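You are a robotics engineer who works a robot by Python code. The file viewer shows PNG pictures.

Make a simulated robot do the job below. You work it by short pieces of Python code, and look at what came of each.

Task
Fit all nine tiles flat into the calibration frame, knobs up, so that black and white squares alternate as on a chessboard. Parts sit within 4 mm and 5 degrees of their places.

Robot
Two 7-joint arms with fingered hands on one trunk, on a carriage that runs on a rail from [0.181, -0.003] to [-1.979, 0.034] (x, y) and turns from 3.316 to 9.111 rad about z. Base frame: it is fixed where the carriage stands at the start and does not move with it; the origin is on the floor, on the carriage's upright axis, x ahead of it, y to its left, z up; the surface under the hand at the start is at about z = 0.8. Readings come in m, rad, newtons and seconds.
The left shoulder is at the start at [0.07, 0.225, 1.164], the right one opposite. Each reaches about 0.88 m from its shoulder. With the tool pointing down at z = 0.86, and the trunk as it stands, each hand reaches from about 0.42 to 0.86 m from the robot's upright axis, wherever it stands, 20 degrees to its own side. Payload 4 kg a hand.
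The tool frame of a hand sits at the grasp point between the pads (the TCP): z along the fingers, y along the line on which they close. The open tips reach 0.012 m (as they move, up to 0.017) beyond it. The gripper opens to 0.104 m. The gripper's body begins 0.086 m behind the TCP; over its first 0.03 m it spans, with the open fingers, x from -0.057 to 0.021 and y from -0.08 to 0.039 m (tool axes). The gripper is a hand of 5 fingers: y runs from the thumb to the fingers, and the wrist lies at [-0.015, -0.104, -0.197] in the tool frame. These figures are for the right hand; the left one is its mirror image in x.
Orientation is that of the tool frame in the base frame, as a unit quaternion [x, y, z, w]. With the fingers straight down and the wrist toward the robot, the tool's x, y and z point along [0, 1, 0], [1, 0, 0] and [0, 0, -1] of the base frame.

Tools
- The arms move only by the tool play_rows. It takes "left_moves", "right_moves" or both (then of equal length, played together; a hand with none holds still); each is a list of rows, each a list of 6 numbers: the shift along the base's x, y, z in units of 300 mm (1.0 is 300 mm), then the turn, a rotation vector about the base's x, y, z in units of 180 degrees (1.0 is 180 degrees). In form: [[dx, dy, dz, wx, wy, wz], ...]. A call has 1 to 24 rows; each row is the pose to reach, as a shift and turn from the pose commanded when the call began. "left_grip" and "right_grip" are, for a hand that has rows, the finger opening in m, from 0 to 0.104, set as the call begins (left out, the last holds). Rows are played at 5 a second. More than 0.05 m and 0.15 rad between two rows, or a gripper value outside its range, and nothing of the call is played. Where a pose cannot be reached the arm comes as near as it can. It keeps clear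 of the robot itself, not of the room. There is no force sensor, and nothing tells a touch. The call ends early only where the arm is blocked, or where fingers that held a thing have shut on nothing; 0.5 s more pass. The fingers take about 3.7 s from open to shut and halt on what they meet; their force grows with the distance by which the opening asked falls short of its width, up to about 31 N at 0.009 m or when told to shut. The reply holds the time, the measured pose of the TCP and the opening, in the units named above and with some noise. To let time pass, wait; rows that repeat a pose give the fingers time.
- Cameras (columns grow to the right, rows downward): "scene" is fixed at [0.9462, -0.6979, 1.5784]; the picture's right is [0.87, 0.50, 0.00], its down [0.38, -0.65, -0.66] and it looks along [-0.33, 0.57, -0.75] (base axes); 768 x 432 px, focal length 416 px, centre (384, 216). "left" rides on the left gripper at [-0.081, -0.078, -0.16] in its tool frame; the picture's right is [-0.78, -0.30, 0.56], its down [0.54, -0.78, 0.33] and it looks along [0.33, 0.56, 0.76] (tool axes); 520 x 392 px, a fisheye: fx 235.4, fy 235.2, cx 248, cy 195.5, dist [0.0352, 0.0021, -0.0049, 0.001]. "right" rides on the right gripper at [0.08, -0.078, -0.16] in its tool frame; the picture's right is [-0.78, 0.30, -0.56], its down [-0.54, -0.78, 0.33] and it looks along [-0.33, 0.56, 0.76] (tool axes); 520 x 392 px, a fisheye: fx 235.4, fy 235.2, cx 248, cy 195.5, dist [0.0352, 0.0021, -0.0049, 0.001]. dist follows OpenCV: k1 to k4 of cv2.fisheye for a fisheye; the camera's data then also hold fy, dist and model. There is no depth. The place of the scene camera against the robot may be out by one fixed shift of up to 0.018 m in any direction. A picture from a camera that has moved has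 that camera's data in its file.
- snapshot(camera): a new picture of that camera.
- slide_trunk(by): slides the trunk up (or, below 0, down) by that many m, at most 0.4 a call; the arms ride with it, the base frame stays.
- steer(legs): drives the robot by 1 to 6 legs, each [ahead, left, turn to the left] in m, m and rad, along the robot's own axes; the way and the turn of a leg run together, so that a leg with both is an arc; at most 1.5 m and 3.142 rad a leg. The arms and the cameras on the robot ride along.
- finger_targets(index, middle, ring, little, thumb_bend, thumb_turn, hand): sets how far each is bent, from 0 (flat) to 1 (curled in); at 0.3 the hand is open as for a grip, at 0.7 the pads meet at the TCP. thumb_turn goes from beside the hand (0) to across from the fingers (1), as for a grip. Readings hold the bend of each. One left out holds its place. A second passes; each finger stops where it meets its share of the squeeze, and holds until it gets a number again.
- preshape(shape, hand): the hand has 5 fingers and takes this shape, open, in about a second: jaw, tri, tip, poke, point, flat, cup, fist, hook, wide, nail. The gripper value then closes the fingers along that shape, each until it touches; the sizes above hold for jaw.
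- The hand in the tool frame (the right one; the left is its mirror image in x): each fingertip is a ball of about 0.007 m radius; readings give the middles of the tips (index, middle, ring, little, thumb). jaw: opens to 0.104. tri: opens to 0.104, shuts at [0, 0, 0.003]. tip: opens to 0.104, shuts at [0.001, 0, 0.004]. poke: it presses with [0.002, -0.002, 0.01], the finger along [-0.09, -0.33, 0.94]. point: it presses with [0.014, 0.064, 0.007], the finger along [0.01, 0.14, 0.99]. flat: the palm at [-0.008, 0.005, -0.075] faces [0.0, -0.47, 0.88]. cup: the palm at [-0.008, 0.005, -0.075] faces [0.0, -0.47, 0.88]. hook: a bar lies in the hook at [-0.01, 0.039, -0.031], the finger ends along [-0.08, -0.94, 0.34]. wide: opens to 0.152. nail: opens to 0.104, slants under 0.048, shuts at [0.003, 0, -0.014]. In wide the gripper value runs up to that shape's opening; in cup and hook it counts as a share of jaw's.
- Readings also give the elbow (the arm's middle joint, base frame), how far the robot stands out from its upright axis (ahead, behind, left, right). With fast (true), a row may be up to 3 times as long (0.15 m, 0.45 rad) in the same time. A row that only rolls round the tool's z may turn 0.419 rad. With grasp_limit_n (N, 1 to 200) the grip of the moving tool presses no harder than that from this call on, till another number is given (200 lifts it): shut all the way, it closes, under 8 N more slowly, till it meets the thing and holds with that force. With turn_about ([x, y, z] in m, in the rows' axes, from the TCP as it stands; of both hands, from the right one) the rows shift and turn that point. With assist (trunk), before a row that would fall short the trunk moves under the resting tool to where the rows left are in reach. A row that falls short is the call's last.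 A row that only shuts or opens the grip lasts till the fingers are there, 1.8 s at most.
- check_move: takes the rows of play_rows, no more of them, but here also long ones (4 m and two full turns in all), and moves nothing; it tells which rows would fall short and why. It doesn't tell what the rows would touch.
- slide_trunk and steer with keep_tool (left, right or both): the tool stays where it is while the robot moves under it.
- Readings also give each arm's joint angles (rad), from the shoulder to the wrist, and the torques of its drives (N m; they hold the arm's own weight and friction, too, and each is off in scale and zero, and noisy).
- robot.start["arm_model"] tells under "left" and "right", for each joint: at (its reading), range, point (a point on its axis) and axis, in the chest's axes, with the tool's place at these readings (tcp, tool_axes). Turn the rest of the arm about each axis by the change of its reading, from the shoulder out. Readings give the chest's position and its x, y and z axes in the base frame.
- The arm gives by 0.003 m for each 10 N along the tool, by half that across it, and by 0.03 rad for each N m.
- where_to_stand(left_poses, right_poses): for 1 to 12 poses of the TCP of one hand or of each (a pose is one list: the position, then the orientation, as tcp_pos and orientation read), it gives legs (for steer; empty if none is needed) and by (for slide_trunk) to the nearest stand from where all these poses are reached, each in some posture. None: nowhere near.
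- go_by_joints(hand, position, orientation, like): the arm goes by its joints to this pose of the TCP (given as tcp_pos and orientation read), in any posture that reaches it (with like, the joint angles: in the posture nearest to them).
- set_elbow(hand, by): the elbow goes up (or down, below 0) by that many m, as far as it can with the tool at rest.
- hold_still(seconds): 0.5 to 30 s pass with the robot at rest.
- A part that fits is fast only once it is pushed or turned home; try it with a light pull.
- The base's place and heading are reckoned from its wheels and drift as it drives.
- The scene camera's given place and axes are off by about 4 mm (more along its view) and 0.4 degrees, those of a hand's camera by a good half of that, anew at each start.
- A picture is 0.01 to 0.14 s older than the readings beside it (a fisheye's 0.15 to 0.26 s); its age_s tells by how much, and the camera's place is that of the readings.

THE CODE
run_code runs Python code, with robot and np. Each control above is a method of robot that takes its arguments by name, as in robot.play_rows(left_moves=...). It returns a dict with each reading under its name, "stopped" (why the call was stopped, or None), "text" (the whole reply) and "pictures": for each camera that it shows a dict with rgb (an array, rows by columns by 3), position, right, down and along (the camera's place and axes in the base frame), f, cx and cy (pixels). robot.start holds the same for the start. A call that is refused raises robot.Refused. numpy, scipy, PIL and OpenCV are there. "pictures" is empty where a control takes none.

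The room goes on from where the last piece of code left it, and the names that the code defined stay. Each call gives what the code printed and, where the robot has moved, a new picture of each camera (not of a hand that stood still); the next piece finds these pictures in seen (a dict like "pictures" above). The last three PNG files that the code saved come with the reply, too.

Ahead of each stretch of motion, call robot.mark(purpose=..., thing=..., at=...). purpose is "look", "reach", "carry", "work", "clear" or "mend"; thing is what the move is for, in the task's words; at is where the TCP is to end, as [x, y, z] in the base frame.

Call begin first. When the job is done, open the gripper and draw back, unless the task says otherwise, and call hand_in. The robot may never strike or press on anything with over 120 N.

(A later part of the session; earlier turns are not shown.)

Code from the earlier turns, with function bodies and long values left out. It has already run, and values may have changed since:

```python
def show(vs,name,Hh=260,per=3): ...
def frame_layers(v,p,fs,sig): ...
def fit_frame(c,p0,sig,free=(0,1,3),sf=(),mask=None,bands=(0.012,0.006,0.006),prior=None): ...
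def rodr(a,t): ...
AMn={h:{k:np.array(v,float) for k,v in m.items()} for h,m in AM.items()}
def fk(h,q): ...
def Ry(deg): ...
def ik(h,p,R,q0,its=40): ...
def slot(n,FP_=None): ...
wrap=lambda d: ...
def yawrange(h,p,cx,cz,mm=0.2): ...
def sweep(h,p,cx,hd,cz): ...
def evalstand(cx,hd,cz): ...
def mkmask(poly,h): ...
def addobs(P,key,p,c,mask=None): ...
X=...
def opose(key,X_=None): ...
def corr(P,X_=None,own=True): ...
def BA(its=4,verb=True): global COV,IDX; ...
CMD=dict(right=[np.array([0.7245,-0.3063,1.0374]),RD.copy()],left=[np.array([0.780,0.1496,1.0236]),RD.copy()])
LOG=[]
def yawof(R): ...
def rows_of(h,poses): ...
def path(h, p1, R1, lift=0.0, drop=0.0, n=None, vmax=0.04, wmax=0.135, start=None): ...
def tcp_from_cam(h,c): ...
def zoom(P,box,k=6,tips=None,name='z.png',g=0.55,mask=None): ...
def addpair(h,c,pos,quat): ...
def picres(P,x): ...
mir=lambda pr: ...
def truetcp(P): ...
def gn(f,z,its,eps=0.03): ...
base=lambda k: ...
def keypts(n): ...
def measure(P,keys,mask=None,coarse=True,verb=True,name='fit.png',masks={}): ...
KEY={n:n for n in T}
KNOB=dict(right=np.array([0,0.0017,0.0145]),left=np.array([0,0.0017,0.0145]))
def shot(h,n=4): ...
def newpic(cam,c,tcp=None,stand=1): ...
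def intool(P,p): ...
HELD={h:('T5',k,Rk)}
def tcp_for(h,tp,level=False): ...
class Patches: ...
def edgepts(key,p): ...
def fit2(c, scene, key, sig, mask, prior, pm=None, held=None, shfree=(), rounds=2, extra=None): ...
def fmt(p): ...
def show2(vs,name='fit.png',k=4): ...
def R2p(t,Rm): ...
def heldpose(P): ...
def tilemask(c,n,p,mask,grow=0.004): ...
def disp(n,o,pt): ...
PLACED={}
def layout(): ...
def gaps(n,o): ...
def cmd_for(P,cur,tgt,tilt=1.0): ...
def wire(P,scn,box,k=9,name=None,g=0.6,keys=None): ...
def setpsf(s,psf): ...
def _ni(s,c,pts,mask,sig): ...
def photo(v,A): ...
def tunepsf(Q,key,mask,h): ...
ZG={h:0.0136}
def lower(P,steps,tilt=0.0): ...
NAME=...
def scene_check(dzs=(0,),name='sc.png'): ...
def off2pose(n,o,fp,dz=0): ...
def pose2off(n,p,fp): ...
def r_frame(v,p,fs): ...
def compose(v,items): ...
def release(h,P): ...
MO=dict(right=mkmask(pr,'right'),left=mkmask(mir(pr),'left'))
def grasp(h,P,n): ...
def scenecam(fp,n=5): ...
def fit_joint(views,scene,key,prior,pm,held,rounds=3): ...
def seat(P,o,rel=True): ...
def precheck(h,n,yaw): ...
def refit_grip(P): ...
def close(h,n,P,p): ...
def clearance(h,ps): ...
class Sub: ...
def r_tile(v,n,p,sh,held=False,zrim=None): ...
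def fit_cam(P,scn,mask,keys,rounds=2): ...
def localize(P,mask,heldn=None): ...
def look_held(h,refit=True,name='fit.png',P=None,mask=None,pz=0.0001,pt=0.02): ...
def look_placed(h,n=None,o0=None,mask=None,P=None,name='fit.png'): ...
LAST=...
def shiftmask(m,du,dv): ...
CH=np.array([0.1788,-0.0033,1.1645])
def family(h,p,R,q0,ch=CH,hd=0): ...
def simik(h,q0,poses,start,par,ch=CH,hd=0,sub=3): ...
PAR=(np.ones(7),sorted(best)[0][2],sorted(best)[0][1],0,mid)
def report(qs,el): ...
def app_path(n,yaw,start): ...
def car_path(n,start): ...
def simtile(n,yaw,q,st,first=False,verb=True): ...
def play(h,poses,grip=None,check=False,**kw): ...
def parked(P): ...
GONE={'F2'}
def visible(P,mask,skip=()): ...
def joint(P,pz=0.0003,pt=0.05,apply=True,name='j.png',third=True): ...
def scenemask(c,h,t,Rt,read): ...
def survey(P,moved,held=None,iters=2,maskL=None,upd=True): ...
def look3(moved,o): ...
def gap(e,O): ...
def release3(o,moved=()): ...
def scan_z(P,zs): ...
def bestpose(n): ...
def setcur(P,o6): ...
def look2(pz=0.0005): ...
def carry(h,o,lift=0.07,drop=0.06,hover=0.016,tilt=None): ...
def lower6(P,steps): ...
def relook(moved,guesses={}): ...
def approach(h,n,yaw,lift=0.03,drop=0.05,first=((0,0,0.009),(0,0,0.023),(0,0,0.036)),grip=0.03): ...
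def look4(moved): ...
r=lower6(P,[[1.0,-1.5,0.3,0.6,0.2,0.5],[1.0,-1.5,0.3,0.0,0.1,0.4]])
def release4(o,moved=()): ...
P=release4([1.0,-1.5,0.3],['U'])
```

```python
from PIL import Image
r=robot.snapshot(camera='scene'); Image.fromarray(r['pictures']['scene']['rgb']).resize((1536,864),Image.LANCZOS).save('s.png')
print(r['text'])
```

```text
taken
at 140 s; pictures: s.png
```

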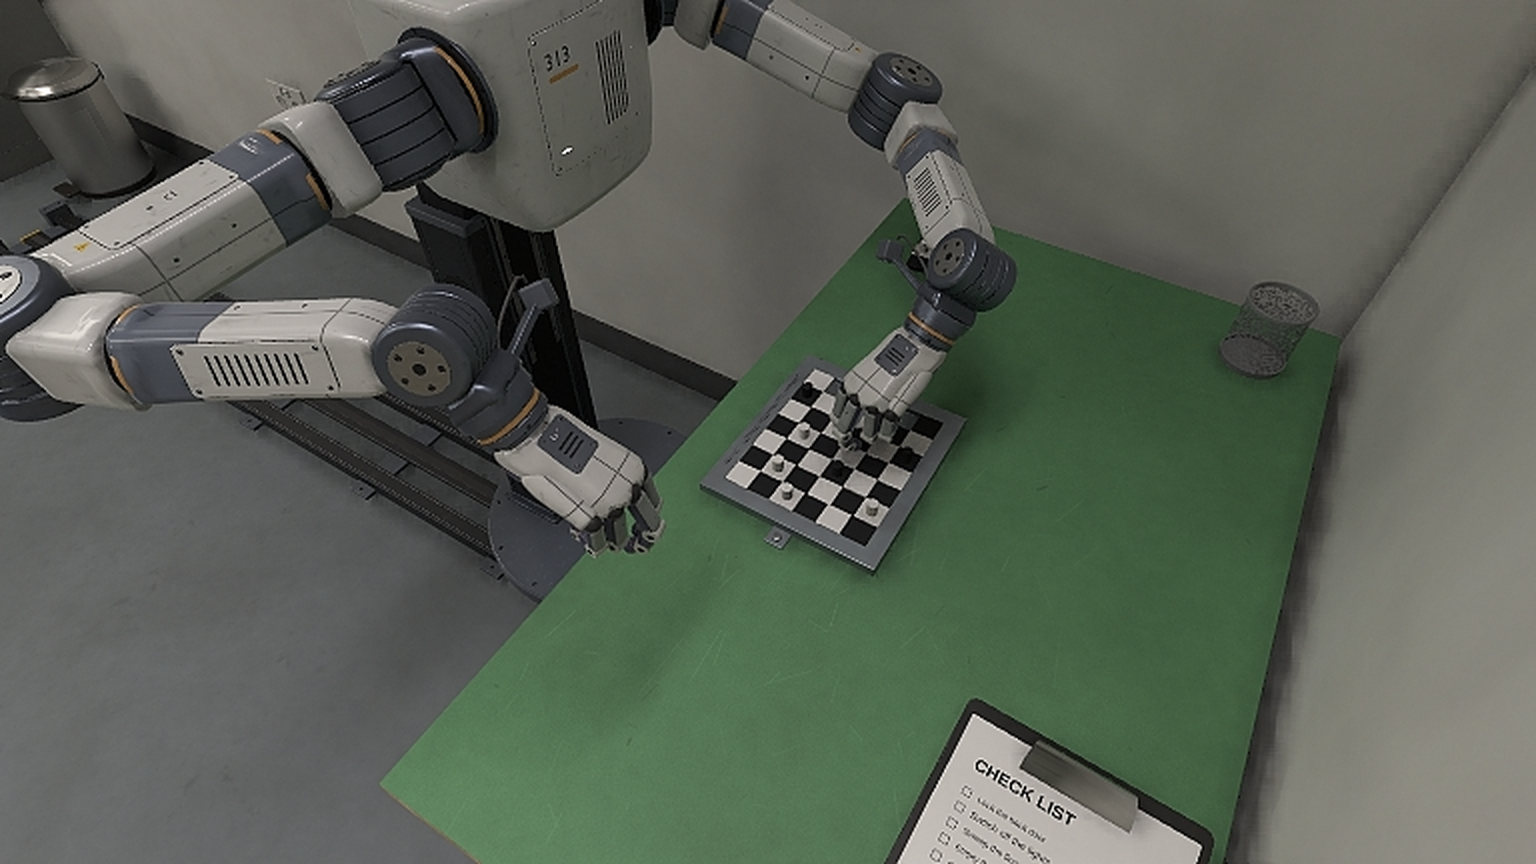

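```python
q0=np.array(LAST['left_joint angles']); ch0=np.array(LAST['chest position']); print(q0,ch0,CH)
def simopt(dz,dx,yaw,dh=0,verb=True):
    ch=ch0+[dx,0,dz]; Rz=rodr([0,0,1],dh); ax=np.array([0.178+dx,-0.0035,0])
    ch=ax+Rz@(ch-ax); p=CMD['left'][0]+[dx,0,dz]; p=ax+Rz@(p-ax); st=(p,Rz@CMD['left'][1])
    R=Ry(yaw); g=opose('Y')[:3]-R@KNOB['left']
    a=path('left',g+[0,0,0.028],R,lift=0.0 if dz>0.05 else 0.06,drop=0.05,start=st,vmax=0.035,wmax=0.145)+[(g+[0,0,0.014],R),(g,R)]
    qs,el=simik('left',q0,a,st,PAR,ch=ch,hd=dh); r1=report(qs,el)[0]; e1=np.linalg.norm(Rz@fk('left',qs[-1])[0]+ch-g)
    b=car_path('Y',a[-1]); qs2,el2=simik('left',qs[-1],b,a[-1],PAR,ch=ch,hd=dh)
    if verb: print('dz %.2f dx %.2f dh %.2f yaw %d'%(dz,dx,dh,yaw),'|',r1,'e %.4f'%e1,'|',report(qs2,el2)[0])
    return qs,el,qs2,el2
for dz,dx in[(0.1,0),(0.18,0),(0.25,0),(0.0,-0.1),(0.0,-0.15),(0.1,-0.1)]:
    for yaw in(-30,-10,10,30): simopt(dz,dx,yaw)
```

```text
[ 1.201  0.232 -1.389  1.19   1.84  -1.194 -1.155] [ 0.1792 -0.0038  1.164 ] [ 0.1788 -0.0033  1.1645]
dz 0.10 dx 0.00 dh 0.00 yaw -30 | wall -0.087 table 0.263 margin 0.52 j4 end el [0.32 0.55 1.2 ] e 0.0000 | wall -0.084 table 0.230 margin 0.54 j4 end el [0.54 0.3  1.11]
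dz 0.10 dx 0.00 dh 0.00 yaw -10 | wall -0.085 table 0.263 margin 0.43 j4 end el [0.31 0.55 1.19] e 0.0000 | wall -0.083 table 0.229 margin 0.44 j4 end el [0.53 0.34 1.11]
dz 0.10 dx 0.00 dh 0.00 yaw 10 | wall -0.080 table 0.263 margin 0.36 j4 end el [0.32 0.54 1.17] e 0.0000 | wall -0.076 table 0.233 margin 0.36 j4 end el [0.52 0.36 1.11]
dz 0.10 dx 0.00 dh 0.00 yaw 30 | wall -0.070 table 0.263 margin 0.32 j4 end el [0.34 0.53 1.14] e 0.0000 | wall -0.063 table 0.229 margin 0.32 j4 end el [0.51 0.38 1.11]
dz 0.18 dx 0.00 dh 0.00 yaw -30 | wall -0.073 table 0.334 margin 0.67 j2 end el [0.33 0.53 1.22] e 0.0000 | wall -0.069 table 0.280 margin 0.59 j2 end el [0.53 0.27 1.16]
dz 0.18 dx 0.00 dh 0.00 yaw -10 | wall -0.070 table 0.335 margin 0.59 j4 end el [0.31 0.53 1.2 ] e 0.0000 | wall -0.065 table 0.278 margin 0.62 j4 end el [0.52 0.31 1.16]
dz 0.18 dx 0.00 dh 0.00 yaw 10 | wall -0.064 table 0.335 margin 0.52 j4 end el [0.31 0.52 1.19] e 0.0000 | wall -0.056 table 0.282 margin 0.55 j4 end el [0.51 0.34 1.16]
dz 0.18 dx 0.00 dh 0.00 yaw 30 | wall -0.054 table 0.335 margin 0.48 j4 end el [0.32 0.5  1.16] e 0.0000 | wall -0.040 table 0.281 margin 0.51 j4 end el [0.5  0.35 1.16]
dz 0.25 dx 0.00 dh 0.00 yaw -30 | wall -0.055 table 0.395 margin 0.66 j2 end el [0.33 0.5  1.24] e 0.0000 | wall -0.047 table 0.326 margin 0.40 j2 end el [0.52 0.2  1.2 ]
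dz 0.25 dx 0.00 dh 0.00 yaw -10 | wall -0.050 table 0.394 margin 0.66 j2 end el [0.3  0.49 1.21] e 0.0000 | wall -0.039 table 0.320 margin 0.58 j2 end el [0.51 0.26 1.2 ]
dz 0.25 dx 0.00 dh 0.00 yaw 10 | wall -0.044 table 0.381 margin 0.66 j2 end el [0.29 0.48 1.2 ] e 0.0000 | wall -0.025 table 0.322 margin 0.70 j2 end el [0.5 0.3 1.2]
dz 0.25 dx 0.00 dh 0.00 yaw 30 | wall -0.036 table 0.362 margin 0.62 j4 end el [0.3  0.46 1.18] e 0.0000 | wall -0.008 table 0.332 margin 0.71 j4 end el [0.5  0.32 1.21]
dz 0.00 dx -0.10 dh 0.00 yaw -30 | wall -0.073 table 0.180 margin 0.66 j2 end el [0.26 0.54 1.11] e 0.0000 | wall -0.072 table 0.195 margin 0.50 j6 end el [0.48 0.24 1.07]
dz 0.00 dx -0.10 dh 0.00 yaw -10 | wall -0.073 table 0.180 margin 0.57 j4 end el [0.26 0.54 1.11] e 0.0000 | wall -0.071 table 0.187 margin 0.60 j4 end el [0.47 0.29 1.06]
dz 0.00 dx -0.10 dh 0.00 yaw 10 | wall -0.066 table 0.180 margin 0.50 j4 end el [0.28 0.53 1.1 ] e 0.0000 | wall -0.064 table 0.186 margin 0.53 j4 end el [0.45 0.33 1.05]
dz 0.00 dx -0.10 dh 0.00 yaw 30 | wall -0.053 table 0.180 margin 0.45 j4 end el [0.3  0.52 1.08] e 0.0000 | wall -0.051 table 0.191 margin 0.51 j4 end el [0.45 0.35 1.06]
dz 0.00 dx -0.15 dh 0.00 yaw -30 | wall -0.055 table 0.196 margin 0.66 j2 end el [0.25 0.52 1.1 ] e 0.0000 | wall -0.053 table 0.208 margin -1.70 j4 end el [0.43 0.22 1.07]
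dz 0.00 dx -0.15 dh 0.00 yaw -10 | wall -0.056 table 0.197 margin 0.66 j2 end el [0.25 0.52 1.1 ] e 0.0000 | wall -0.054 table 0.212 margin 0.45 j2 end el [0.43 0.22 1.07]
dz 0.00 dx -0.15 dh 0.00 yaw 10 | wall -0.049 table 0.196 margin 0.65 j4 end el [0.26 0.51 1.09] e 0.0000 | wall -0.046 table 0.202 margin 0.63 j2 end el [0.42 0.28 1.06]
dz 0.00 dx -0.15 dh 0.00 yaw 30 | wall -0.036 table 0.197 margin 0.59 j4 end el [0.28 0.5  1.08] e 0.0000 | wall -0.031 table 0.203 margin 0.69 j4 end el [0.41 0.31 1.06]
dz 0.10 dx -0.10 dh 0.00 yaw -30 | wall -0.061 table 0.272 margin 0.66 j2 end el [0.28 0.52 1.17] e 0.0000 | wall -0.056 table 0.262 margin 0.23 j4 end el [0.46 0.17 1.13]
dz 0.10 dx -0.10 dh 0.00 yaw -10 | wall -0.060 table 0.272 margin 0.67 j2 end el [0.27 0.52 1.15] e 0.0000 | wall -0.055 table 0.245 margin 0.55 j2 end el [0.45 0.25 1.12]
dz 0.10 dx -0.10 dh 0.00 yaw 10 | wall -0.053 table 0.272 margin 0.64 j4 end el [0.28 0.51 1.14] e 0.0000 | wall -0.047 table 0.241 margin 0.68 j4 end el [0.44 0.3  1.11]
dz 0.10 dx -0.10 dh 0.00 yaw 30 | wall -0.044 table 0.272 margin 0.59 j4 end el [0.29 0.49 1.12] e 0.0000 | wall -0.032 table 0.244 margin 0.64 j4 end el [0.43 0.32 1.11]
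at 140 s; pictures: none, as the robot has not moved
```

```python
st=(CMD['left'][0]+[0,0,0.04],CMD['left'][1])
for e,q,m,j in family('left',st[0],st[1],q0,ch0): print(e.round(3),q.round(2),round(m,2),j)
for yaw in(-20,10,30,50):
    R=Ry(yaw); g=opose('Y')[:3]-R@KNOB['left']; print('yaw',yaw)
    qs=simopt(0,0,yaw,verb=False)[0]
    for e,q,m,j in family('left',g,R,qs[-1],ch0): print('  ',e.round(3),q.round(2),round(m,2),j)
print(AMn['left']['range'])
```

```text
2 0.559 1.131] [ 0.55  1.49 -1.01  2.14  0.9  -0.64  0.55] 0.37 4
   [0.28  0.558 1.126] [ 0.41  1.48 -0.86  2.14  0.91 -0.66  0.54] 0.37 4
   [0.277 0.558 1.121] [ 0.28  1.46 -0.72  2.14  0.92 -0.67  0.52] 0.37 4
   [0.274 0.557 1.113] [ 0.14  1.44 -0.57  2.14  0.92 -0.69  0.49] 0.37 4
   [0.269 0.556 1.103] [ 0.02  1.41 -0.43  2.14  0.93 -0.72  0.46] 0.37 4
   [0.262 0.552 1.086] [-0.09  1.36 -0.29  2.14  0.94 -0.77  0.41] 0.37 4
   [0.253 0.546 1.061] [-0.16  1.28 -0.16  2.14  0.95 -0.84  0.33] 0.37 4
   [0.243 0.534 1.03 ] [-0.2   1.17 -0.07  2.14  0.95 -0.93  0.25] 0.37 4
   [0.235 0.517 0.996] [-0.2   1.05  0.01  2.14  0.94 -1.03  0.16] 0.37 4
   [0.23  0.495 0.962] [-0.19  0.93  0.08  2.14  0.91 -1.14  0.07] 0.37 4
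   [0.229 0.468 0.93 ] [-0.17  0.8   0.14  2.14  0.88 -1.24 -0.02] 0.37 4
   [0.232 0.438 0.902] [-0.14  0.68  0.2   2.14  0.84 -1.35 -0.11] 0.37 4
   [0.238 0.405 0.878] [-0.11  0.56  0.26  2.14  0.8  -1.44 -0.2 ] 0.37 4
   [0.248 0.371 0.858] [-0.07  0.44  0.31  2.14  0.74 -1.54 -0.3 ] 0.37 4
   [0.261 0.335 0.843] [-0.02  0.32  0.37  2.14  0.68 -1.62 -0.39] 0.37 4
   [0.276 0.3   0.834] [ 0.03  0.21  0.43  2.14  0.61 -1.7  -0.5 ] 0.31 6
   [0.294 0.266 0.829] [ 0.08  0.1   0.5   2.14  0.53 -1.76 -0.6 ] 0.24 6
   [0.313 0.234 0.83 ] [ 0.14  0.01  0.56  2.14  0.45 -1.82 -0.71] 0.19 6
   [0.333 0.203 0.834] [ 0.2  -0.09  0.64  2.14  0.36 -1.87 -0.83] 0.14 6
   [0.354 0.176 0.843] [ 0.27 -0.17  0.71  2.14  0.27 -1.9  -0.94] 0.11 6
   [0.374 0.151 0.855] [ 0.34 -0.25  0.79  2.14  0.18 -1.93 -1.06] 0.08 6
   [0.395 0.13  0.87 ] [ 0.42 -0.32  0.87  2.14  0.08 -1.94 -1.17] 0.07 6
   [0.415 0.111 0.888] [ 0.51 -0.38  0.96  2.14 -0.01 -1.94 -1.28] 0.02 2
yaw 10
   [0.34  0.549 1.175] [ 1.86  1.34 -2.44  2.26  0.47 -0.94  1.56] 0.13 3
   [0.333 0.551 1.164] [ 1.73  1.37 -2.29  2.26  0.48 -0.96  1.52] 0.26 4
   [0.328 0.552 1.155] [ 1.6   1.39 -2.15  2.26  0.49 -0.97  1.48] 0.26 4
   [0.324 0.553 1.148] [ 1.47  1.4  -2.    2.26  0.49 -0.98  1.45] 0.26 4
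   [0.32  0.554 1.141] [ 1.33  1.41 -1.86  2.26  0.5  -1.    1.43] 0.26 4
   [0.316 0.554 1.135] [ 1.2   1.41 -1.71  2.26  0.5  -1.01  1.4 ] 0.26 4
   [0.313 0.554 1.129] [ 1.06  1.41 -1.57  2.26  0.51 -1.02  1.38] 0.26 4
   [0.309 0.554 1.123] [ 0.93  1.41 -1.42  2.26  0.51 -1.03  1.36] 0.26 4
   [0.306 0.554 1.116] [ 0.79  1.41 -1.28  2.26  0.51 -1.04  1.33] 0.26 4
   [0.302 0.553 1.109] [ 0.66  1.4  -1.13  2.26  0.51 -1.05  1.31] 0.26 4
   [0.298 0.552 1.101] [ 0.53  1.39 -0.99  2.26  0.52 -1.07  1.28] 0.26 4
   [0.294 0.551 1.092] [ 0.39  1.37 -0.84  2.26  0.52 -1.08  1.25] 0.26 4
   [0.288 0.549 1.08 ] [ 0.27  1.34 -0.7   2.26  0.52 -1.1   1.21] 0.26 4
   [0.281 0.546 1.066] [ 0.15  1.3  -0.55  2.26  0.52 -1.13  1.15] 0.26 4
   [0.273 0.54  1.046] [ 0.04  1.24 -0.42  2.26  0.52 -1.17  1.09] 0.26 4
   [0.263 0.53  1.021] [-0.04  1.16 -0.29  2.26  0.51 -1.21  1.  ] 0.26 4
   [0.253 0.515 0.991] [-0.09  1.05 -0.18  2.26  0.5  -1.27  0.9 ] 0.26 4
   [0.244 0.494 0.96 ] [-0.12  0.94 -0.09  2.26  0.48 -1.32  0.78] 0.26 4
   [0.238 0.468 0.929] [-0.13  0.81 -0.02  2.26  0.46 -1.38  0.66] 0.26 4
   [0.235 0.437 0.901] [-0.13  0.69  0.05  2.26  0.42 -1.44  0.54] 0.26 4
   [0.235 0.404 0.877] [-0.12  0.56  0.11  2.26  0.38 -1.49  0.42] 0.26 4
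   [0.238 0.367 0.857] [-0.1   0.43  0.17  2.26  0.33 -1.54  0.29] 0.26 4
   [0.245 0.33  0.841] [-0.07  0.31  0.23  2.26  0.28 -1.58  0.17] 0.26 4
   [0.255 0.291 0.831] [-0.04  0.19  0.29  2.26  0.22 -1.61  0.04] 0.26 4
   [0.268 0.253 0.825] [ 0.    0.07  0.35  2.26  0.16 -1.64 -0.09] 0.26 4
   [0.283 0.216 0.825] [ 0.05 -0.04  0.42  2.26  0.1  -1.65 -0.22] 0.26 4
   [0.3  0.18 0.83] [ 0.1  -0.15  0.49  2.26  0.04 -1.66 -0.35] 0.25 2
   [0.319 0.147 0.839] [ 0.16 -0.25  0.57  2.26 -0.03 -1.66 -0.47] 0.15 2
   [0.338 0.117 0.852] [ 0.23 -0.35  0.65  2.26 -0.09 -1.66 -0.6 ] 0.05 2
yaw 30
   [0.389 0.531 1.188] [ 1.85  1.18 -2.45  2.27  0.53 -1.2   1.98] 0.11 3
   [0.379 0.536 1.172] [ 1.73  1.22 -2.31  2.27  0.52 -1.23  1.92] 0.24 4
   [0.37  0.539 1.158] [ 1.61  1.26 -2.17  2.27  0.51 -1.26  1.87] 0.24 4
   [0.363 0.542 1.145] [ 1.48  1.28 -2.02  2.27  0.51 -1.28  1.83] 0.24 4
   [0.357 0.543 1.134] [ 1.35  1.29 -1.88  2.27  0.5  -1.3   1.79] 0.24 4
   [0.351 0.544 1.124] [ 1.22  1.3  -1.73  2.27  0.5  -1.32  1.76] 0.24 4
   [0.346 0.544 1.114] [ 1.09  1.3  -1.59  2.27  0.49 -1.34  1.72] 0.24 4
   [0.34  0.544 1.103] [ 0.96  1.3  -1.44  2.27  0.48 -1.35  1.69] 0.24 4
   [0.335 0.543 1.093] [ 0.83  1.3  -1.29  2.27  0.47 -1.37  1.65] 0.24 4
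   [0.329 0.542 1.082] [ 0.7   1.28 -1.15  2.27  0.47 -1.39  1.62] 0.24 4
   [0.323 0.54  1.069] [ 0.57  1.26 -1.    2.27  0.45 -1.41  1.58] 0.24 4
   [0.316 0.537 1.055] [ 0.45  1.23 -0.86  2.27  0.44 -1.43  1.53] 0.24 4
   [0.308 0.532 1.038] [ 0.33  1.19 -0.72  2.27  0.42 -1.46  1.47] 0.24 4
   [0.299 0.525 1.018] [ 0.22  1.14 -0.58  2.27  0.4  -1.49  1.4 ] 0.24 4
   [0.289 0.514 0.994] [ 0.13  1.06 -0.45  2.27  0.37 -1.52  1.32] 0.24 4
   [0.279 0.498 0.968] [ 0.06  0.97 -0.34  2.27  0.33 -1.56  1.22] 0.24 4
   [0.27  0.477 0.94 ] [ 0.01  0.87 -0.24  2.27  0.29 -1.59  1.11] 0.24 4
   [0.262 0.451 0.913] [-0.03  0.75 -0.15  2.27  0.23 -1.62  0.99] 0.24 4
   [0.257 0.421 0.888] [-0.04  0.63 -0.08  2.27  0.17 -1.65  0.87] 0.24 4
   [0.254 0.387 0.867] [-0.05  0.51 -0.01  2.27  0.11 -1.67  0.74] 0.24 4
   [0.254 0.351 0.849] [-0.05  0.39  0.06  2.27  0.05 -1.68  0.61] 0.24 4
   [0.257 0.313 0.836] [-0.04  0.27  0.12  2.27 -0.02 -1.68  0.48] 0.24 4
   [0.263 0.274 0.828] [-0.02  0.15  0.18  2.27 -0.08 -1.67  0.35] 0.24 4
   [0.271 0.235 0.824] [ 0.01  0.03  0.24  2.27 -0.15 -1.66  0.23] 0.24 4
   [0.282 0.196 0.826] [ 0.04 -0.09  0.31  2.27 -0.21 -1.63  0.1 ] 0.24 4
   [0.296 0.159 0.832] [ 0.08 -0.21  0.38  2.27 -0.27 -1.6  -0.03] 0.2 2
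   [0.311 0.124 0.843] [ 0.13 -0.32  0.46  2.27 -0.32 -1.57 -0.15] 0.09 2
yaw 50
   [0.446 0.494 1.217] [ 1.92  0.97 -2.54  2.23  0.73 -1.34  2.38] 0.03 3
   [0.433 0.506 1.195] [ 1.82  1.03 -2.41  2.23  0.71 -1.4   2.31] 0.16 3
   [0.422 0.515 1.175] [ 1.71  1.08 -2.27  2.23  0.69 -1.45  2.25] 0.28 4
   [0.412 0.52  1.157] [ 1.59  1.12 -2.13  2.23  0.66 -1.49  2.2 ] 0.28 4
   [0.403 0.524 1.141] [ 1.47  1.15 -1.99  2.23  0.64 -1.53  2.15] 0.28 4
   [0.395 0.526 1.125] [ 1.35  1.17 -1.85  2.23  0.62 -1.56  2.1 ] 0.28 4
   [0.388 0.528 1.111] [ 1.22  1.18 -1.7   2.23  0.59 -1.59  2.06] 0.28 4
   [0.381 0.528 1.097] [ 1.1   1.18 -1.56  2.23  0.57 -1.62  2.02] 0.28 4
   [0.374 0.528 1.082] [ 0.97  1.18 -1.41  2.23  0.55 -1.65  1.97] 0.28 4
   [0.366 0.526 1.068] [ 0.84  1.17 -1.27  2.23  0.52 -1.67  1.93] 0.28 4
   [0.359 0.524 1.052] [ 0.72  1.15 -1.13  2.23  0.49 -1.7   1.88] 0.28 4
   [0.351 0.52  1.035] [ 0.6   1.12 -0.99  2.23  0.46 -1.73  1.82] 0.28 6
   [0.342 0.514 1.017] [ 0.49  1.08 -0.85  2.23  0.42 -1.76  1.76] 0.25 6
   [0.333 0.505 0.996] [ 0.38  1.03 -0.72  2.23  0.37 -1.79  1.69] 0.22 6
   [0.324 0.493 0.973] [ 0.29  0.96 -0.59  2.23  0.31 -1.82  1.6 ] 0.19 6
   [0.314 0.478 0.95 ] [ 0.21  0.88 -0.48  2.23  0.25 -1.84  1.51] 0.16 6
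   [0.305 0.458 0.926] [ 0.15  0.79 -0.38  2.23  0.17 -1.87  1.4 ] 0.14 6
   [0.296 0.434 0.902] [ 0.11  0.69 -0.29  2.23  0.09 -1.88  1.29] 0.13 6
   [0.289 0.407 0.881] [ 0.07  0.59 -0.21  2.23  0.01 -1.89  1.17] 0.12 6
   [0.284 0.376 0.863] [ 0.05  0.48 -0.14  2.23 -0.08 -1.88  1.05] 0.13 6
   [0.281 0.343 0.848] [ 0.04  0.37 -0.07  2.23 -0.17 -1.87  0.92] 0.14 6
   [0.28  0.308 0.836] [ 0.03  0.26 -0.    2.23 -0.25 -1.84  0.8 ] 0.17 6
   [0.282 0.27  0.829] [ 0.04  0.14  0.06  2.23 -0.33 -1.81  0.68] 0.2 6
   [0.285 0.232 0.826] [ 0.05  0.03  0.13  2.23 -0.41 -1.76  0.56] 0.25 6
   [0.291 0.194 0.827] [ 0.07 -0.09  0.19  2.23 -0.48 -1.71  0.45] 0.28 4
   [0.3   0.156 0.834] [ 0.09 -0.21  0.26  2.23 -0.55 -1.64  0.34] 0.19 2
   [0.31  0.12  0.845] [ 0.13 -0.32  0.34  2.23 -0.61 -1.57  0.23] 0.08 2
[[-1.15192  2.96706]
 [-0.40143  2.56563]
 [-2.56563  2.56563]
 [ 0.03491  2.51327]
 [-2.86234  2.86234]
 [-2.00713  2.00713]
 [-3.00197  3.00197]]
at 140 s; pictures: none, as the robot has not moved
```

```python
def simfrom(st,q,yaw,lift=0.02):
    R=Ry(yaw); g=opose('Y')[:3]-R@KNOB['left']
    a=path('left',g+[0,0,0.028],R,lift=lift,drop=0.05,start=st,vmax=0.035,wmax=0.145)+[(g+[0,0,0.014],R),(g,R)]
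    qs,el=simik('left',q,a,st,PAR,ch=ch0); b=car_path('Y',a[-1]); qs2,el2=simik('left',qs[-1],b,a[-1],PAR,ch=ch0)
    return qs,el,qs2,el2
st=(CMD['left'][0]+[0,0,0.04],CMD['left'][1])
fam=family('left',st[0],st[1],q0,ch0)
for e,q,m,j in fam:
    s='%s m%.2f j%d'%(e.round(3),m,j)
    if e[2]<1.06:
        for yaw in(-10,20):
            qs,el,qs2,el2=simfrom(st,q,yaw); s+=' | %d: '%yaw+report(qs,el)[0]
    print(s)
```

```text
[0.585 0.255 1.21 ] m0.08 j5
[0.586 0.265 1.193] m0.22 j5
[0.585 0.274 1.176] m0.35 j5
[0.584 0.281 1.157] m0.48 j5
[0.582 0.287 1.137] m0.61 j5
[0.579 0.29  1.116] m0.66 j2
[0.575 0.29  1.094] m0.66 j2
[0.57  0.288 1.073] m0.66 j2
[0.564 0.283 1.051] m0.64 j2 | -10: wall -0.093 table 0.174 margin 0.27 j4 end el [0.29 0.56 1.13] | 20: wall -0.085 table 0.174 margin 0.18 j4 end el [0.32 0.55 1.1 ]
[0.558 0.276 1.03 ] m0.62 j2 | -10: wall -0.092 table 0.148 margin 0.27 j4 end el [0.29 0.56 1.13] | 20: wall -0.084 table 0.147 margin 0.18 j4 end el [0.31 0.55 1.09]
[0.55  0.265 1.01 ] m0.57 j6 | -10: wall -0.092 table 0.120 margin 0.27 j4 end el [0.28 0.56 1.12] | 20: wall -0.079 table 0.118 margin 0.18 j4 end el [0.3  0.54 1.06]
[0.542 0.252 0.992] m0.48 j6 | -10: wall -0.085 table 0.093 margin 0.27 j4 end el [0.26 0.55 1.06] | 20: wall -0.055 table 0.091 margin 0.18 j4 end el [0.27 0.52 1.  ]
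[0.533 0.236 0.976] m0.40 j6 | -10: wall -0.027 table 0.071 margin 0.27 j4 end el [0.23 0.48 0.95] | 20: wall 0.004 table 0.068 margin 0.18 j4 end el [0.25 0.46 0.92]
[0.524 0.218 0.962] m0.32 j6 | -10: wall 0.035 table 0.054 margin 0.27 j4 end el [0.23 0.42 0.89] | 20: wall 0.066 table 0.051 margin 0.18 j4 end el [0.24 0.39 0.87]
[0.514 0.198 0.951] m0.24 j6 | -10: wall 0.088 table 0.044 margin 0.24 j6 end el [0.24 0.37 0.86] | 20: wall 0.122 table 0.042 margin 0.18 j4 end el [0.25 0.33 0.84]
[0.505 0.177 0.944] m0.17 j6 | -10: wall 0.095 table 0.042 margin 0.19 j6 end el [0.24 0.36 0.85] | 20: wall 0.135 table 0.041 margin 0.18 j4 end el [0.25 0.32 0.84]
[0.496 0.155 0.939] m0.11 j6 | -10: wall 0.099 table 0.041 margin 0.13 j6 end el [0.24 0.35 0.85] | 20: wall 0.137 table 0.040 margin 0.14 j6 end el [0.25 0.32 0.84]
[0.488 0.133 0.938] m0.05 j6 | -10: wall 0.101 table 0.040 margin 0.09 j6 end el [0.25 0.35 0.85] | 20: wall 0.137 table 0.039 margin 0.09 j6 end el [0.25 0.32 0.84]
at 140 s; pictures: none, as the robot has not moved
```

```python
yaw=-10; R=Ry(yaw); g=opose('Y')[:3]-R@KNOB['left']
up=[(CMD['left'][0]+z,CMD['left'][1]) for z in((0,0,0.008),(0,0,0.02),(0,0,0.032))]
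full=up+path('left',g+[0,0,0.028],R,lift=0.03,drop=0.05,start=up[-1],vmax=0.035,wmax=0.145)
qs,el=simik('left',q0,full,tuple(CMD['left']),PAR,ch=ch0)
for i,(p,Rr) in enumerate(full): print(i,p.round(3),yawof(Rr).round(0),el[i].round(3))
for k in(6,7,8):
    print('k',k)
    for e,q,m,j in family('left',full[k][0],full[k][1],qs[k],ch0):
        if e[2]<1.0:
            a=full[k+1:]+[(g+[0,0,0.014],R),(g,R)]; q1,e1=simik('left',q,a,full[k],PAR,ch=ch0); b=car_path('Y',a[-1]); q2,e2=simik('left',q1[-1],b,a[-1],PAR,ch=ch0)
            print('  ',e.round(3),'m%.2f'%m,'|',report(q1,e1)[0],'|',report(q2,e2)[0])
```

```text
0 [ 0.708 -0.064  0.84 ] -112.0 [0.564 0.283 1.05 ]
1 [ 0.708 -0.064  0.852] -112.0 [0.566 0.284 1.056]
2 [ 0.708 -0.064  0.864] -112.0 [0.567 0.286 1.061]
3 [ 0.706 -0.056  0.871] -110.0 [0.565 0.298 1.064]
4 [ 0.701 -0.036  0.876] -105.0 [0.557 0.328 1.066]
5 [ 0.694 -0.004  0.881] -97.0 [0.542 0.368 1.07 ]
6 [0.687 0.027 0.884] -89.0 [0.523 0.404 1.076]
7 [0.68  0.058 0.885] -81.0 [0.501 0.436 1.082]
8 [0.673 0.089 0.886] -73.0 [0.476 0.464 1.089]
9 [0.666 0.12  0.886] -65.0 [0.45  0.488 1.095]
10 [0.659 0.151 0.886] -57.0 [0.422 0.508 1.102]
11 [0.652 0.183 0.885] -49.0 [0.395 0.524 1.109]
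12 [0.645 0.214 0.883] -41.0 [0.367 0.537 1.117]
13 [0.638 0.245 0.88 ] -32.0 [0.34  0.547 1.126]
14 [0.631 0.276 0.876] -24.0 [0.316 0.554 1.135]
15 [0.624 0.307 0.868] -16.0 [0.295 0.558 1.143]
16 [0.619 0.327 0.859] -11.0 [0.284 0.56  1.147]
17 [0.618 0.332 0.849] -10.0 [0.283 0.56  1.147]
k 6
   [0.497 0.366 0.981] m0.64 | wall -0.091 table 0.108 margin 0.27 j4 end el [0.27 0.56 1.1 ] | wall -0.089 table 0.091 margin 0.28 j4 end el [0.51 0.33 0.97]
   [0.49  0.347 0.959] m0.55 | wall -0.068 table 0.087 margin 0.27 j4 end el [0.24 0.53 1.02] | wall -0.066 table 0.076 margin 0.28 j4 end el [0.5  0.32 0.95]
   [0.482 0.326 0.938] m0.45 | wall -0.016 table 0.069 margin 0.27 j4 end el [0.23 0.47 0.93] | wall -0.016 table 0.062 margin 0.28 j4 end el [0.49 0.3  0.94]
   [0.474 0.301 0.921] m0.36 | wall 0.035 table 0.055 margin 0.27 j4 end el [0.23 0.42 0.89] | wall 0.035 table 0.051 margin 0.28 j4 end el [0.48 0.28 0.92]
   [0.467 0.274 0.907] m0.26 | wall 0.084 table 0.046 margin 0.27 j4 end el [0.24 0.37 0.86] | wall 0.083 table 0.044 margin 0.24 j6 end el [0.47 0.26 0.91]
   [0.459 0.245 0.897] m0.18 | wall 0.102 table 0.043 margin 0.20 j6 end el [0.25 0.35 0.85] | wall 0.100 table 0.044 margin 0.23 j6 end el [0.47 0.26 0.91]
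   [0.453 0.216 0.891] m0.10 | wall 0.106 table 0.041 margin 0.14 j6 end el [0.25 0.35 0.85] | wall 0.105 table 0.044 margin 0.23 j6 end el [0.47 0.26 0.91]
   [0.447 0.186 0.889] m0.02 | wall 0.109 table 0.041 margin 0.08 j6 end el [0.25 0.34 0.85] | wall 0.108 table 0.044 margin 0.23 j6 end el [0.47 0.26 0.91]
k 7
   [0.477 0.401 0.986] m0.71 | wall -0.092 table 0.123 margin 0.27 j4 end el [0.28 0.56 1.11] | wall -0.090 table 0.095 margin 0.28 j4 end el [0.51 0.33 0.97]
   [0.471 0.383 0.962] m0.61 | wall -0.082 table 0.102 margin 0.27 j4 end el [0.25 0.54 1.05] | wall -0.078 table 0.080 margin 0.28 j4 end el [0.5  0.32 0.96]
   [0.464 0.362 0.94 ] m0.51 | wall -0.035 table 0.083 margin 0.27 j4 end el [0.23 0.49 0.96] | wall -0.034 table 0.067 margin 0.28 j4 end el [0.49 0.31 0.94]
   [0.457 0.338 0.921] m0.41 | wall 0.014 table 0.068 margin 0.27 j4 end el [0.23 0.44 0.9 ] | wall 0.014 table 0.055 margin 0.28 j4 end el [0.48 0.29 0.93]
   [0.45  0.31  0.904] m0.32 | wall 0.061 table 0.058 margin 0.27 j4 end el [0.23 0.39 0.87] | wall 0.060 table 0.046 margin 0.27 j6 end el [0.47 0.27 0.91]
   [0.444 0.28  0.891] m0.22 | wall 0.100 table 0.052 margin 0.24 j6 end el [0.25 0.35 0.85] | wall 0.098 table 0.044 margin 0.23 j6 end el [0.47 0.26 0.91]
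   [0.439 0.249 0.883] m0.14 | wall 0.106 table 0.050 margin 0.18 j6 end el [0.25 0.35 0.85] | wall 0.105 table 0.044 margin 0.23 j6 end el [0.47 0.26 0.91]
   [0.434 0.218 0.878] m0.06 | wall 0.110 table 0.049 margin 0.12 j6 end el [0.25 0.34 0.85] | wall 0.109 table 0.044 margin 0.23 j6 end el [0.47 0.26 0.91]
k 8
   [0.455 0.433 0.995] m0.62 | wall -0.092 table 0.144 margin 0.27 j4 end el [0.28 0.56 1.11] | wall -0.091 table 0.099 margin 0.28 j4 end el [0.51 0.33 0.98]
   [0.449 0.417 0.97 ] m0.62 | wall -0.088 table 0.123 margin 0.27 j4 end el [0.26 0.55 1.08] | wall -0.086 table 0.084 margin 0.28 j4 end el [0.5  0.32 0.96]
   [0.443 0.397 0.947] m0.58 | wall -0.053 table 0.104 margin 0.27 j4 end el [0.23 0.51 0.99] | wall -0.051 table 0.072 margin 0.28 j4 end el [0.5  0.31 0.95]
   [0.438 0.373 0.925] m0.48 | wall -0.007 table 0.087 margin 0.27 j4 end el [0.23 0.46 0.92] | wall -0.007 table 0.060 margin 0.28 j4 end el [0.49 0.3  0.93]
   [0.432 0.346 0.905] m0.38 | wall 0.038 table 0.075 margin 0.27 j4 end el [0.23 0.42 0.88] | wall 0.038 table 0.050 margin 0.28 j4 end el [0.48 0.28 0.92]
   [0.427 0.316 0.89 ] m0.28 | wall 0.082 table 0.067 margin 0.27 j4 end el [0.24 0.37 0.86] | wall 0.081 table 0.044 margin 0.24 j6 end el [0.47 0.26 0.91]
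   [0.423 0.284 0.878] m0.19 | wall 0.105 table 0.063 margin 0.22 j6 end el [0.25 0.35 0.85] | wall 0.104 table 0.044 margin 0.23 j6 end el [0.47 0.26 0.91]
   [0.42  0.251 0.871] m0.10 | wall 0.111 table 0.061 margin 0.16 j6 end el [0.25 0.34 0.85] | wall 0.110 table 0.044 margin 0.23 j6 end el [0.47 0.26 0.91]
   [0.418 0.218 0.868] m0.03 | wall 0.115 table 0.059 margin 0.09 j6 end el [0.25 0.34 0.84] | wall 0.114 table 0.044 margin 0.23 j6 end el [0.47 0.26 0.91]
at 140 s; pictures: none, as the robot has not moved
```

```python
h='left'; robot.mark(purpose="reach",thing="knob of the "+NAME['Y'],at=g.tolist())
r=play(h,full[:7]); print(r['text'])
ez=r['left_elbow'][2] if 'left_elbow' in r else None; print(ez)
```

```text
wall 0.058 table 0.172 margin 0.64 j2 end el [0.52 0.4  1.08]
left t 141.5 stopped None tcp [0.6857, 0.0275, 0.8836] yaw -88.5 err mm [-1.6  0.8  0.1] mrad [3. 1. 3.] w 0.0236
time_s: 141.5
left_tcp_pos: [0.6857, 0.0275, 0.8836]
left_orientation: [1.0, 0.013, -0.009, 0.018]
left_width: 0.0236
left_shape: tri
left_bend: [0.6, 0.61, 0.95, 0.96, 0.61, 1.0]
left_fingertips: [[-0.0093, 0.0187, 0.0044], [0.008, 0.0204, 0.0043], [0.025, -0.0071, -0.0555], [0.0361, -0.008, -0.0616], [-0.0002, -0.0202, 0.003]]
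left_joint angles: [1.272, 0.63, -1.422, 1.695, 1.712, -0.991, -0.609]
left_joint torques: [17.21, 0.42, 7.94, 2.23, 0.44, 0.52, -0.11]
left_elbow: [0.5227, 0.4064, 1.0821]
right_tcp_pos: [0.6107, -0.3904, 0.9619]
right_orientation: [0.643, 0.766, 0.0, -0.001]
right_width: 0.0258
right_shape: tri
right_bend: [0.6, 0.6, 0.95, 0.96, 0.6, 1.0]
right_fingertips: [[0.0091, 0.0204, 0.0045], [-0.0075, 0.0199, 0.0034], [-0.0246, -0.0063, -0.056], [-0.0357, -0.0078, -0.0626], [-0.001, -0.0206, 0.0024]]
right_joint angles: [1.969, 1.714, -1.953, 2.234, -1.857, 1.014, -2.719]
right_joint torques: [3.81, -4.86, 6.46, 0.35, -0.2, -0.64, 0.05]
right_elbow: [0.2255, -0.5664, 1.1481]
left joints allow a turn about the tool's z of: [2.618, -3.142]
trunk travel left (down, up): [-0.659, 0.281]
robot x, y, heading: [0.1784, -0.0035, 0.005]
stands out: [0.575, 2.38, 0.479, 0.632]
chest position: [0.1792, -0.004, 1.1638]
chest axes: [[1.0, -0.0001, 0.0], [0.0001, 1.0, 0.0002], [0.0, -0.0002, 1.0]]
1.0821
at 142 s; pictures: scene, left
```

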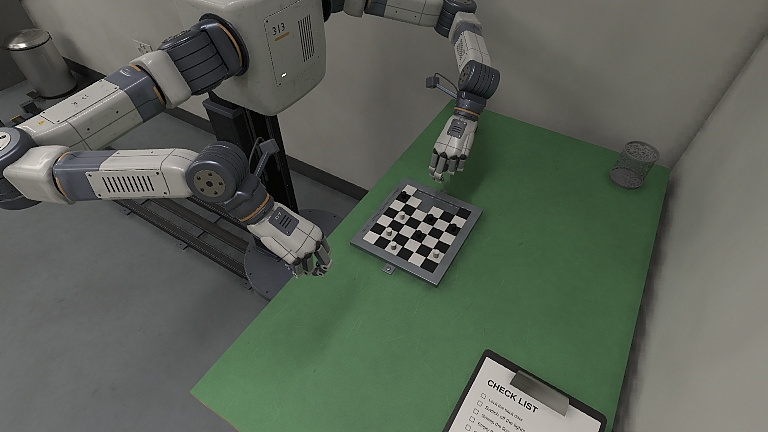

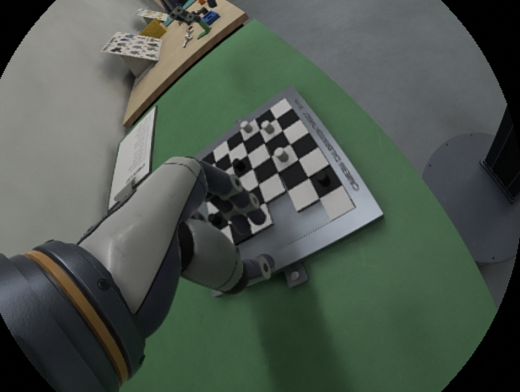

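```python
Pmid=shot('left')
LAST=robot.set_elbow(hand='left',by=-0.165); print(LAST['text'])
```

```text
left cam-tcp [0.684  0.0262 0.8855] err mm [-3.3 -0.5  2. ] mrad [2.7 0.4 0.7]
time_s: 143.2
left_tcp_pos: [0.6848, 0.0271, 0.886]
left_orientation: [1.0, 0.012, -0.009, 0.02]
left_width: 0.0236
left_shape: tri
left_bend: [0.6, 0.61, 0.95, 0.96, 0.61, 1.0]
left_fingertips: [[-0.0093, 0.0187, 0.0044], [0.008, 0.0204, 0.0043], [0.025, -0.0071, -0.0555], [0.0361, -0.008, -0.0616], [-0.0002, -0.0202, 0.003]]
left_joint angles: [0.695, 0.267, -0.536, 1.689, 1.157, -1.651, -0.707]
left_joint torques: [15.34, 0.29, 4.12, 5.56, 0.43, 0.45, -0.02]
left_elbow: [0.4721, 0.3027, 0.922]
right_tcp_pos: [0.6107, -0.3904, 0.9617]
right_orientation: [0.643, 0.766, 0.0, -0.001]
right_width: 0.0258
right_shape: tri
right_bend: [0.6, 0.6, 0.95, 0.96, 0.6, 1.0]
right_fingertips: [[0.0091, 0.0204, 0.0045], [-0.0075, 0.0199, 0.0034], [-0.0246, -0.0063, -0.056], [-0.0357, -0.0078, -0.0626], [-0.001, -0.0206, 0.0024]]
right_joint angles: [1.969, 1.714, -1.955, 2.234, -1.859, 1.012, -2.719]
right_joint torques: [3.7, -4.8, 6.35, 0.59, -0.13, -0.66, -0.05]
right_elbow: [0.2255, -0.5664, 1.1481]
trunk travel left (down, up): [-0.659, 0.281]
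robot x, y, heading: [0.1784, -0.0035, 0.005]
stands out: [0.575, 2.38, 0.377, 0.633]
chest position: [0.1791, -0.0042, 1.1643]
chest axes: [[1.0, 0.0, 0.0001], [0.0, 1.0, 0.0004], [-0.0001, -0.0004, 1.0]]
at 143 s; pictures: scene
```

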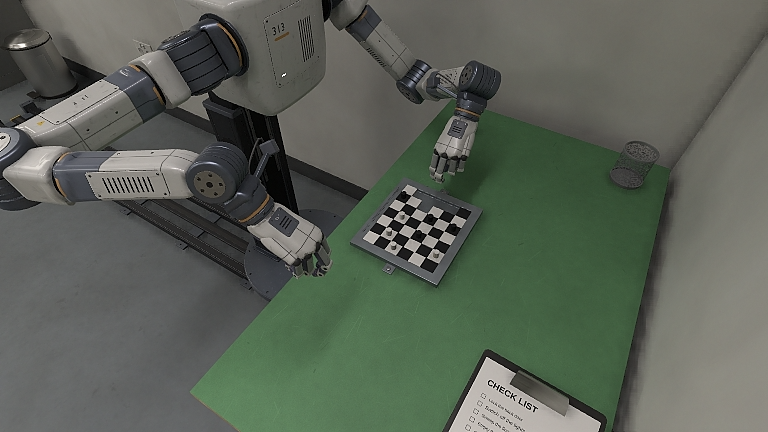

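```python
P=shot('left'); c,scn=localize(P,MO['left']); old={k:v.copy() for k,v in PLACED.items()}; survey(P,[],upd=False); print({k:v.round(2) for k,v in old.items()})
q1=np.array(LAST['left_joint angles']); print(PAR[:4])
for yw in(-10,0,10):
    qs,el,qs2,el2=simfrom(tuple(CMD['left']),q1,yw,lift=0); print(yw,report(qs,el)[0],'|',report(qs2,el2)[0]); print(el[:,1].round(3))
```

```text
left cam-tcp [0.6851 0.0268 0.8847] err mm [-2.2  0.1  1.2] mrad [-0.5  0.5  1.1]
 cam fit [] [-0.3  2.3  1.6 -2.9  0.   1.4] -> [-0.5  1.9  0.2  0.   0.5  1.2] rms 6.0
  left [-0.6  1.9  0.2 -0.1  0.2  1.3] 6.0
  right [ 0.1 -2.4  0.3  2.9  1.1  1.6] 7.6
  left [-0.6  1.9  0.2 -0.1  0.3  1.3] 6.0
  right [ 0.1 -2.4  0.4  2.8  1.3  1.6] 7.6
T5 [-0.93 -0.83  0.02] [(35, 7.2), (22, 17.6), (37, 8.7)]
I [-1.2  -0.95  0.04] [(27, 7.2), (21, 16.4), (29, 8.3)]
U [ 0.85 -1.12  0.07] [(21, 14.8), (27, 8.8)]
S [-0.95  1.24 -0.56] [(44, 5.9), (14, 17.4), (22, 10.2)]
F2 [ 1.47 -1.46  0.13] [(25, 6.4), (24, 17.5), (31, 9.4)]
L [ 0.78 -0.74 -0.36] [(3, 6.9), (19, 16.8), (26, 8.6)]
F1 [-0.53 -1.34 -0.15] [(45, 7.3), (21, 19.2), (35, 10.6)]
T4 [ 1.11 -1.88 -0.14] [(18, 6.5), (18, 16.7), (26, 9.8)]
{'T5': array([-0.89, -0.81,  0.03]), 'I': array([-1.25, -1.01, -0.05]), 'U': array([ 0.87, -0.97, -0.2 ]), 'S': array([-0.93,  1.19, -0.44]), 'F2': array([ 1.43, -1.43,  0.22]), 'L': array([ 0.86, -0.86, -0.3 ]), 'F1': array([-0.5 , -1.27, -0.05]), 'T4': array([ 1.08, -1.75,  0.12])}
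(array([1., 1., 1., 1., 1., 1., 1.]), 0.8, 0.25, 0)
-10 wall 0.031 table 0.054 margin 0.27 j4 end el [0.23 0.42 0.89] | wall 0.036 table 0.051 margin 0.28 j4 end el [0.48 0.28 0.92]
[0.309 0.326 0.35  0.373 0.394 0.41  0.422 0.43  0.435 0.436 0.434 0.43
 0.426 0.421 0.417]
0 wall 0.038 table 0.054 margin 0.23 j4 end el [0.23 0.41 0.88] | wall 0.046 table 0.047 margin 0.24 j4 end el [0.47 0.29 0.91]
[0.309 0.326 0.35  0.373 0.391 0.405 0.416 0.423 0.427 0.429 0.428 0.424
 0.419 0.415 0.411 0.407]
10 wall 0.045 table 0.054 margin 0.20 j4 end el [0.24 0.4  0.87] | wall 0.058 table 0.046 margin 0.20 j4 end el [0.45 0.29 0.9 ]
[0.309 0.326 0.351 0.372 0.388 0.401 0.41  0.416 0.42  0.421 0.42  0.417
 0.413 0.408 0.404 0.4   0.397]
at 143 s; pictures: none, as the robot has not moved
```

```python
yaw=-3; R=Ry(yaw); g=opose('Y')[:3]-R@KNOB['left']
ps=path('left',g+[0,0,0.028],R,lift=0.0,drop=0.055,vmax=0.035,wmax=0.145)
qs,el=simik('left',q1,ps,tuple(CMD['left']),PAR,ch=ch0); print(len(ps),robot.check_move(left_moves=rows_of('left',ps))['text'].split('\n')[0]); print(np.array([p for p,_ in ps]).round(3)[-5:])
robot.mark(purpose="reach",thing="knob of the "+NAME['Y'],at=g.tolist())
r=play(h,ps[:5],grip=0.03); print(r['left_elbow'],el[4].round(3))
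if np.linalg.norm(np.array(r['left_elbow'])-el[4])<0.012:
    r=play(h,ps[5:]); print(r['left_elbow'],el[-1].round(3),r['stands out'])
    P=shot(h); m=measure(P,[KEY['Y']],MO[h]); P['k']=intool(P,m[KEY['Y']])[0]; print('knob in tool',(P['k']*1e3).round(1),P['read'][h+'_joint angles'])
```

```text
14 every row is in reach
[[0.631 0.275 0.88 ]
 [0.626 0.296 0.877]
 [0.622 0.316 0.87 ]
 [0.619 0.329 0.86 ]
 [0.618 0.332 0.849]]
left t 144.6 stopped None tcp [0.6581, 0.1529, 0.8816] yaw -65.3 err mm [-0.1 -1.8 -0.2] mrad [ 0. -3.  3.] w 0.028
[0.3885, 0.3913, 0.9059] [0.391 0.39  0.905]
wall 0.036 table 0.109 margin 0.24 j4 end el [0.24 0.42 0.89]
left t 146.8 stopped None tcp [0.6174, 0.3332, 0.8525] yaw -3.1 err mm [-0.5  1.   3.4] mrad [ 0.  3. -1.] w 0.028
[0.2434, 0.4171, 0.8886] [0.244 0.418 0.886] [0.5, 2.38, 0.498, 0.632]
left cam-tcp [0.6164 0.3337 0.852 ] err mm [-1.5  1.5  2.9] mrad [-0.   4.9  0. ]
  left Y d mm [-2.4  1.9 -0.9] deg [0.6 0.  0. ] rms 3.7
knob in tool [ 0.4  0.5 46.6] [-0.082, 0.613, 0.192, 2.26, 0.613, -1.515, 0.206]
at 147 s; pictures: scene, left, fit.png
```

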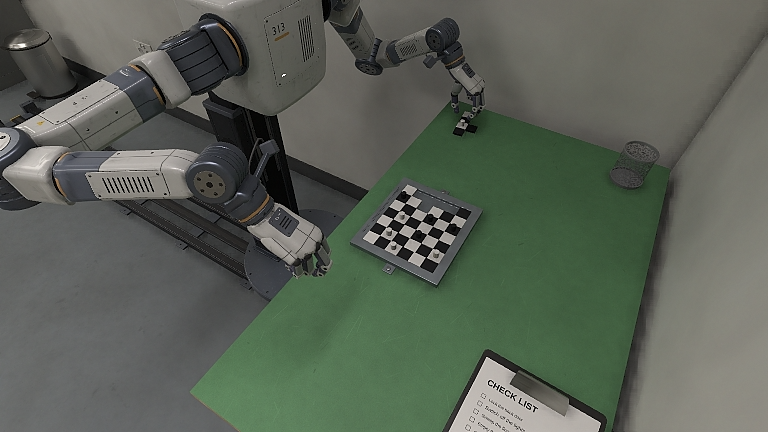

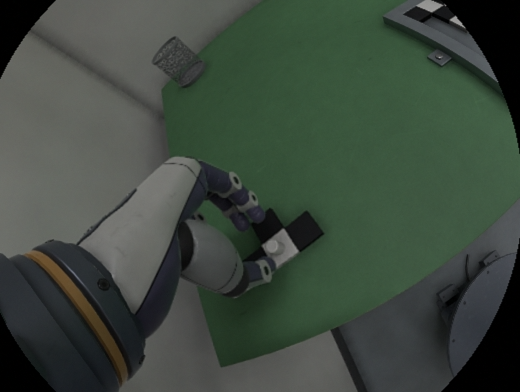

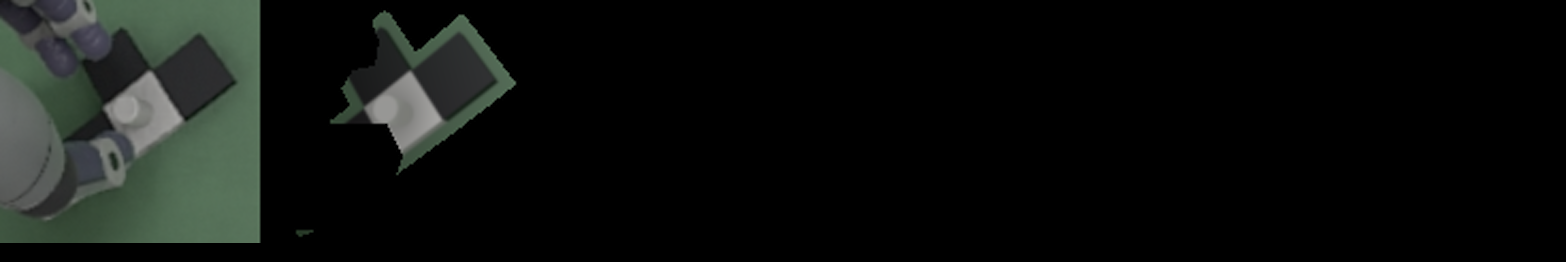

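```python
L_=[l for l in LOG if l[0]=='left']
for a,b in zip(L_[:-1],L_[1:]):
    d=b[1]-a[1]
    if -0.04<d[2]<-0.02 and np.hypot(*d[:2])<0.01: print(b[1].round(3),(d*1e3).round(1),'err before',(a[3]*1e3).round(1),'after',(b[3]*1e3).round(1))
ex=visible(P,MO[h],['Y']); print(ex)
```

```text
[0.829 0.301 0.82 ] [  0.2  -0.8 -28.5] err before [1.5 1.1 1.2] after [0.6 0.6 1.2]
[0.838 0.174 0.822] [  0.6  -0.3 -27.5] err before [-3.7 -0.8 -0.8] after [-1.2 -1.   0.7]
[0.879 0.025 0.821] [  0.5  -0.3 -28.3] err before [ 1.5  0.2 -0.8] after [2.  0.9 0.5]
[]
at 147 s; pictures: none, as the robot has not moved
```

```python
n='Y'; BA(2,False); R=CMD[h][1]; e=truetcp(P)[0]-CMD[h][0]
g=opose(KEY[n])[:3]-R@KNOB[h]-e*[0.6,0.6,0.85]; print('true-cmd',(e*1e3).round(1),'down',((g-CMD[h][0])*1e3).round(1),opose('Y').round(4))
play(h,path(h,g,R,drop=0.012,n=5))
P=shot(h); m=measure(P,[KEY[n]],MO[h],name=None); k=intool(P,m[KEY[n]])[0]; print('knob in tool',(k*1e3).round(1))
if np.abs(k-KNOB[h]).max()<0.0028:
    BA(2,False); zs=[k[2],intool(P,opose(KEY[n]))[0][2],P['read']['left_tcp_pos'][2]-0.0008-X['zt'][0]]; ZG[h]=np.dot(zs,[.25,.5,.25]); print('zs',np.round(zs,4))
    p=opose(KEY[n]); p[2]+=zs[1]-ZG[h]; P=close(h,n,P,p); GONE.add('Y')
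else: print('NOT CLOSING')
```

```text
true-cmd [ 0.4 -0.   3.6] down [ -0.3   0.4 -31.1] [0.619  0.3324 0.8063 0.0934 0.     0.    ]
left t 148.1 stopped None tcp [0.6188, 0.332, 0.8202] yaw -3.1 err mm [ 1.2 -0.5  2.2] mrad [ 1.  1. -1.] w 0.0282
left cam-tcp [0.6179 0.3331 0.8206] err mm [0.4 0.5 2.6] mrad [ 0.8  2.3 -0.4]
  left Y d mm [-0.1  0.5 -0.9] deg [-0.14  0.    0.  ] rms 3.4
knob in tool [-0.1  1.  15.3]
zs [0.0153 0.015  0.0131]
left t 150.1 stopped None tcp [0.6186, 0.3319, 0.8201] yaw -3.1 err mm [ 1.  -0.6  2.1] mrad [ 1.  1. -1.] w 0.004
[[-0.0087, 0.0052, 0.0038], [0.0094, 0.0048, 0.0036], [0.0241, -0.0069, -0.0603], [0.0352, -0.008, -0.0671], [0.0005, -0.0144, 0.003]]
left cam-tcp [0.6177 0.333  0.8206] err mm [0.2 0.5 2.5] mrad [ 1.1  2.3 -0. ]
grip: moved mm [-2.14  1.9  -0.29] deg [-0.62  0.87  0.05] rms 3.7 3.8 [ 1.29 -0.9  14.56]
at 150 s; pictures: scene, left, fit.png
```

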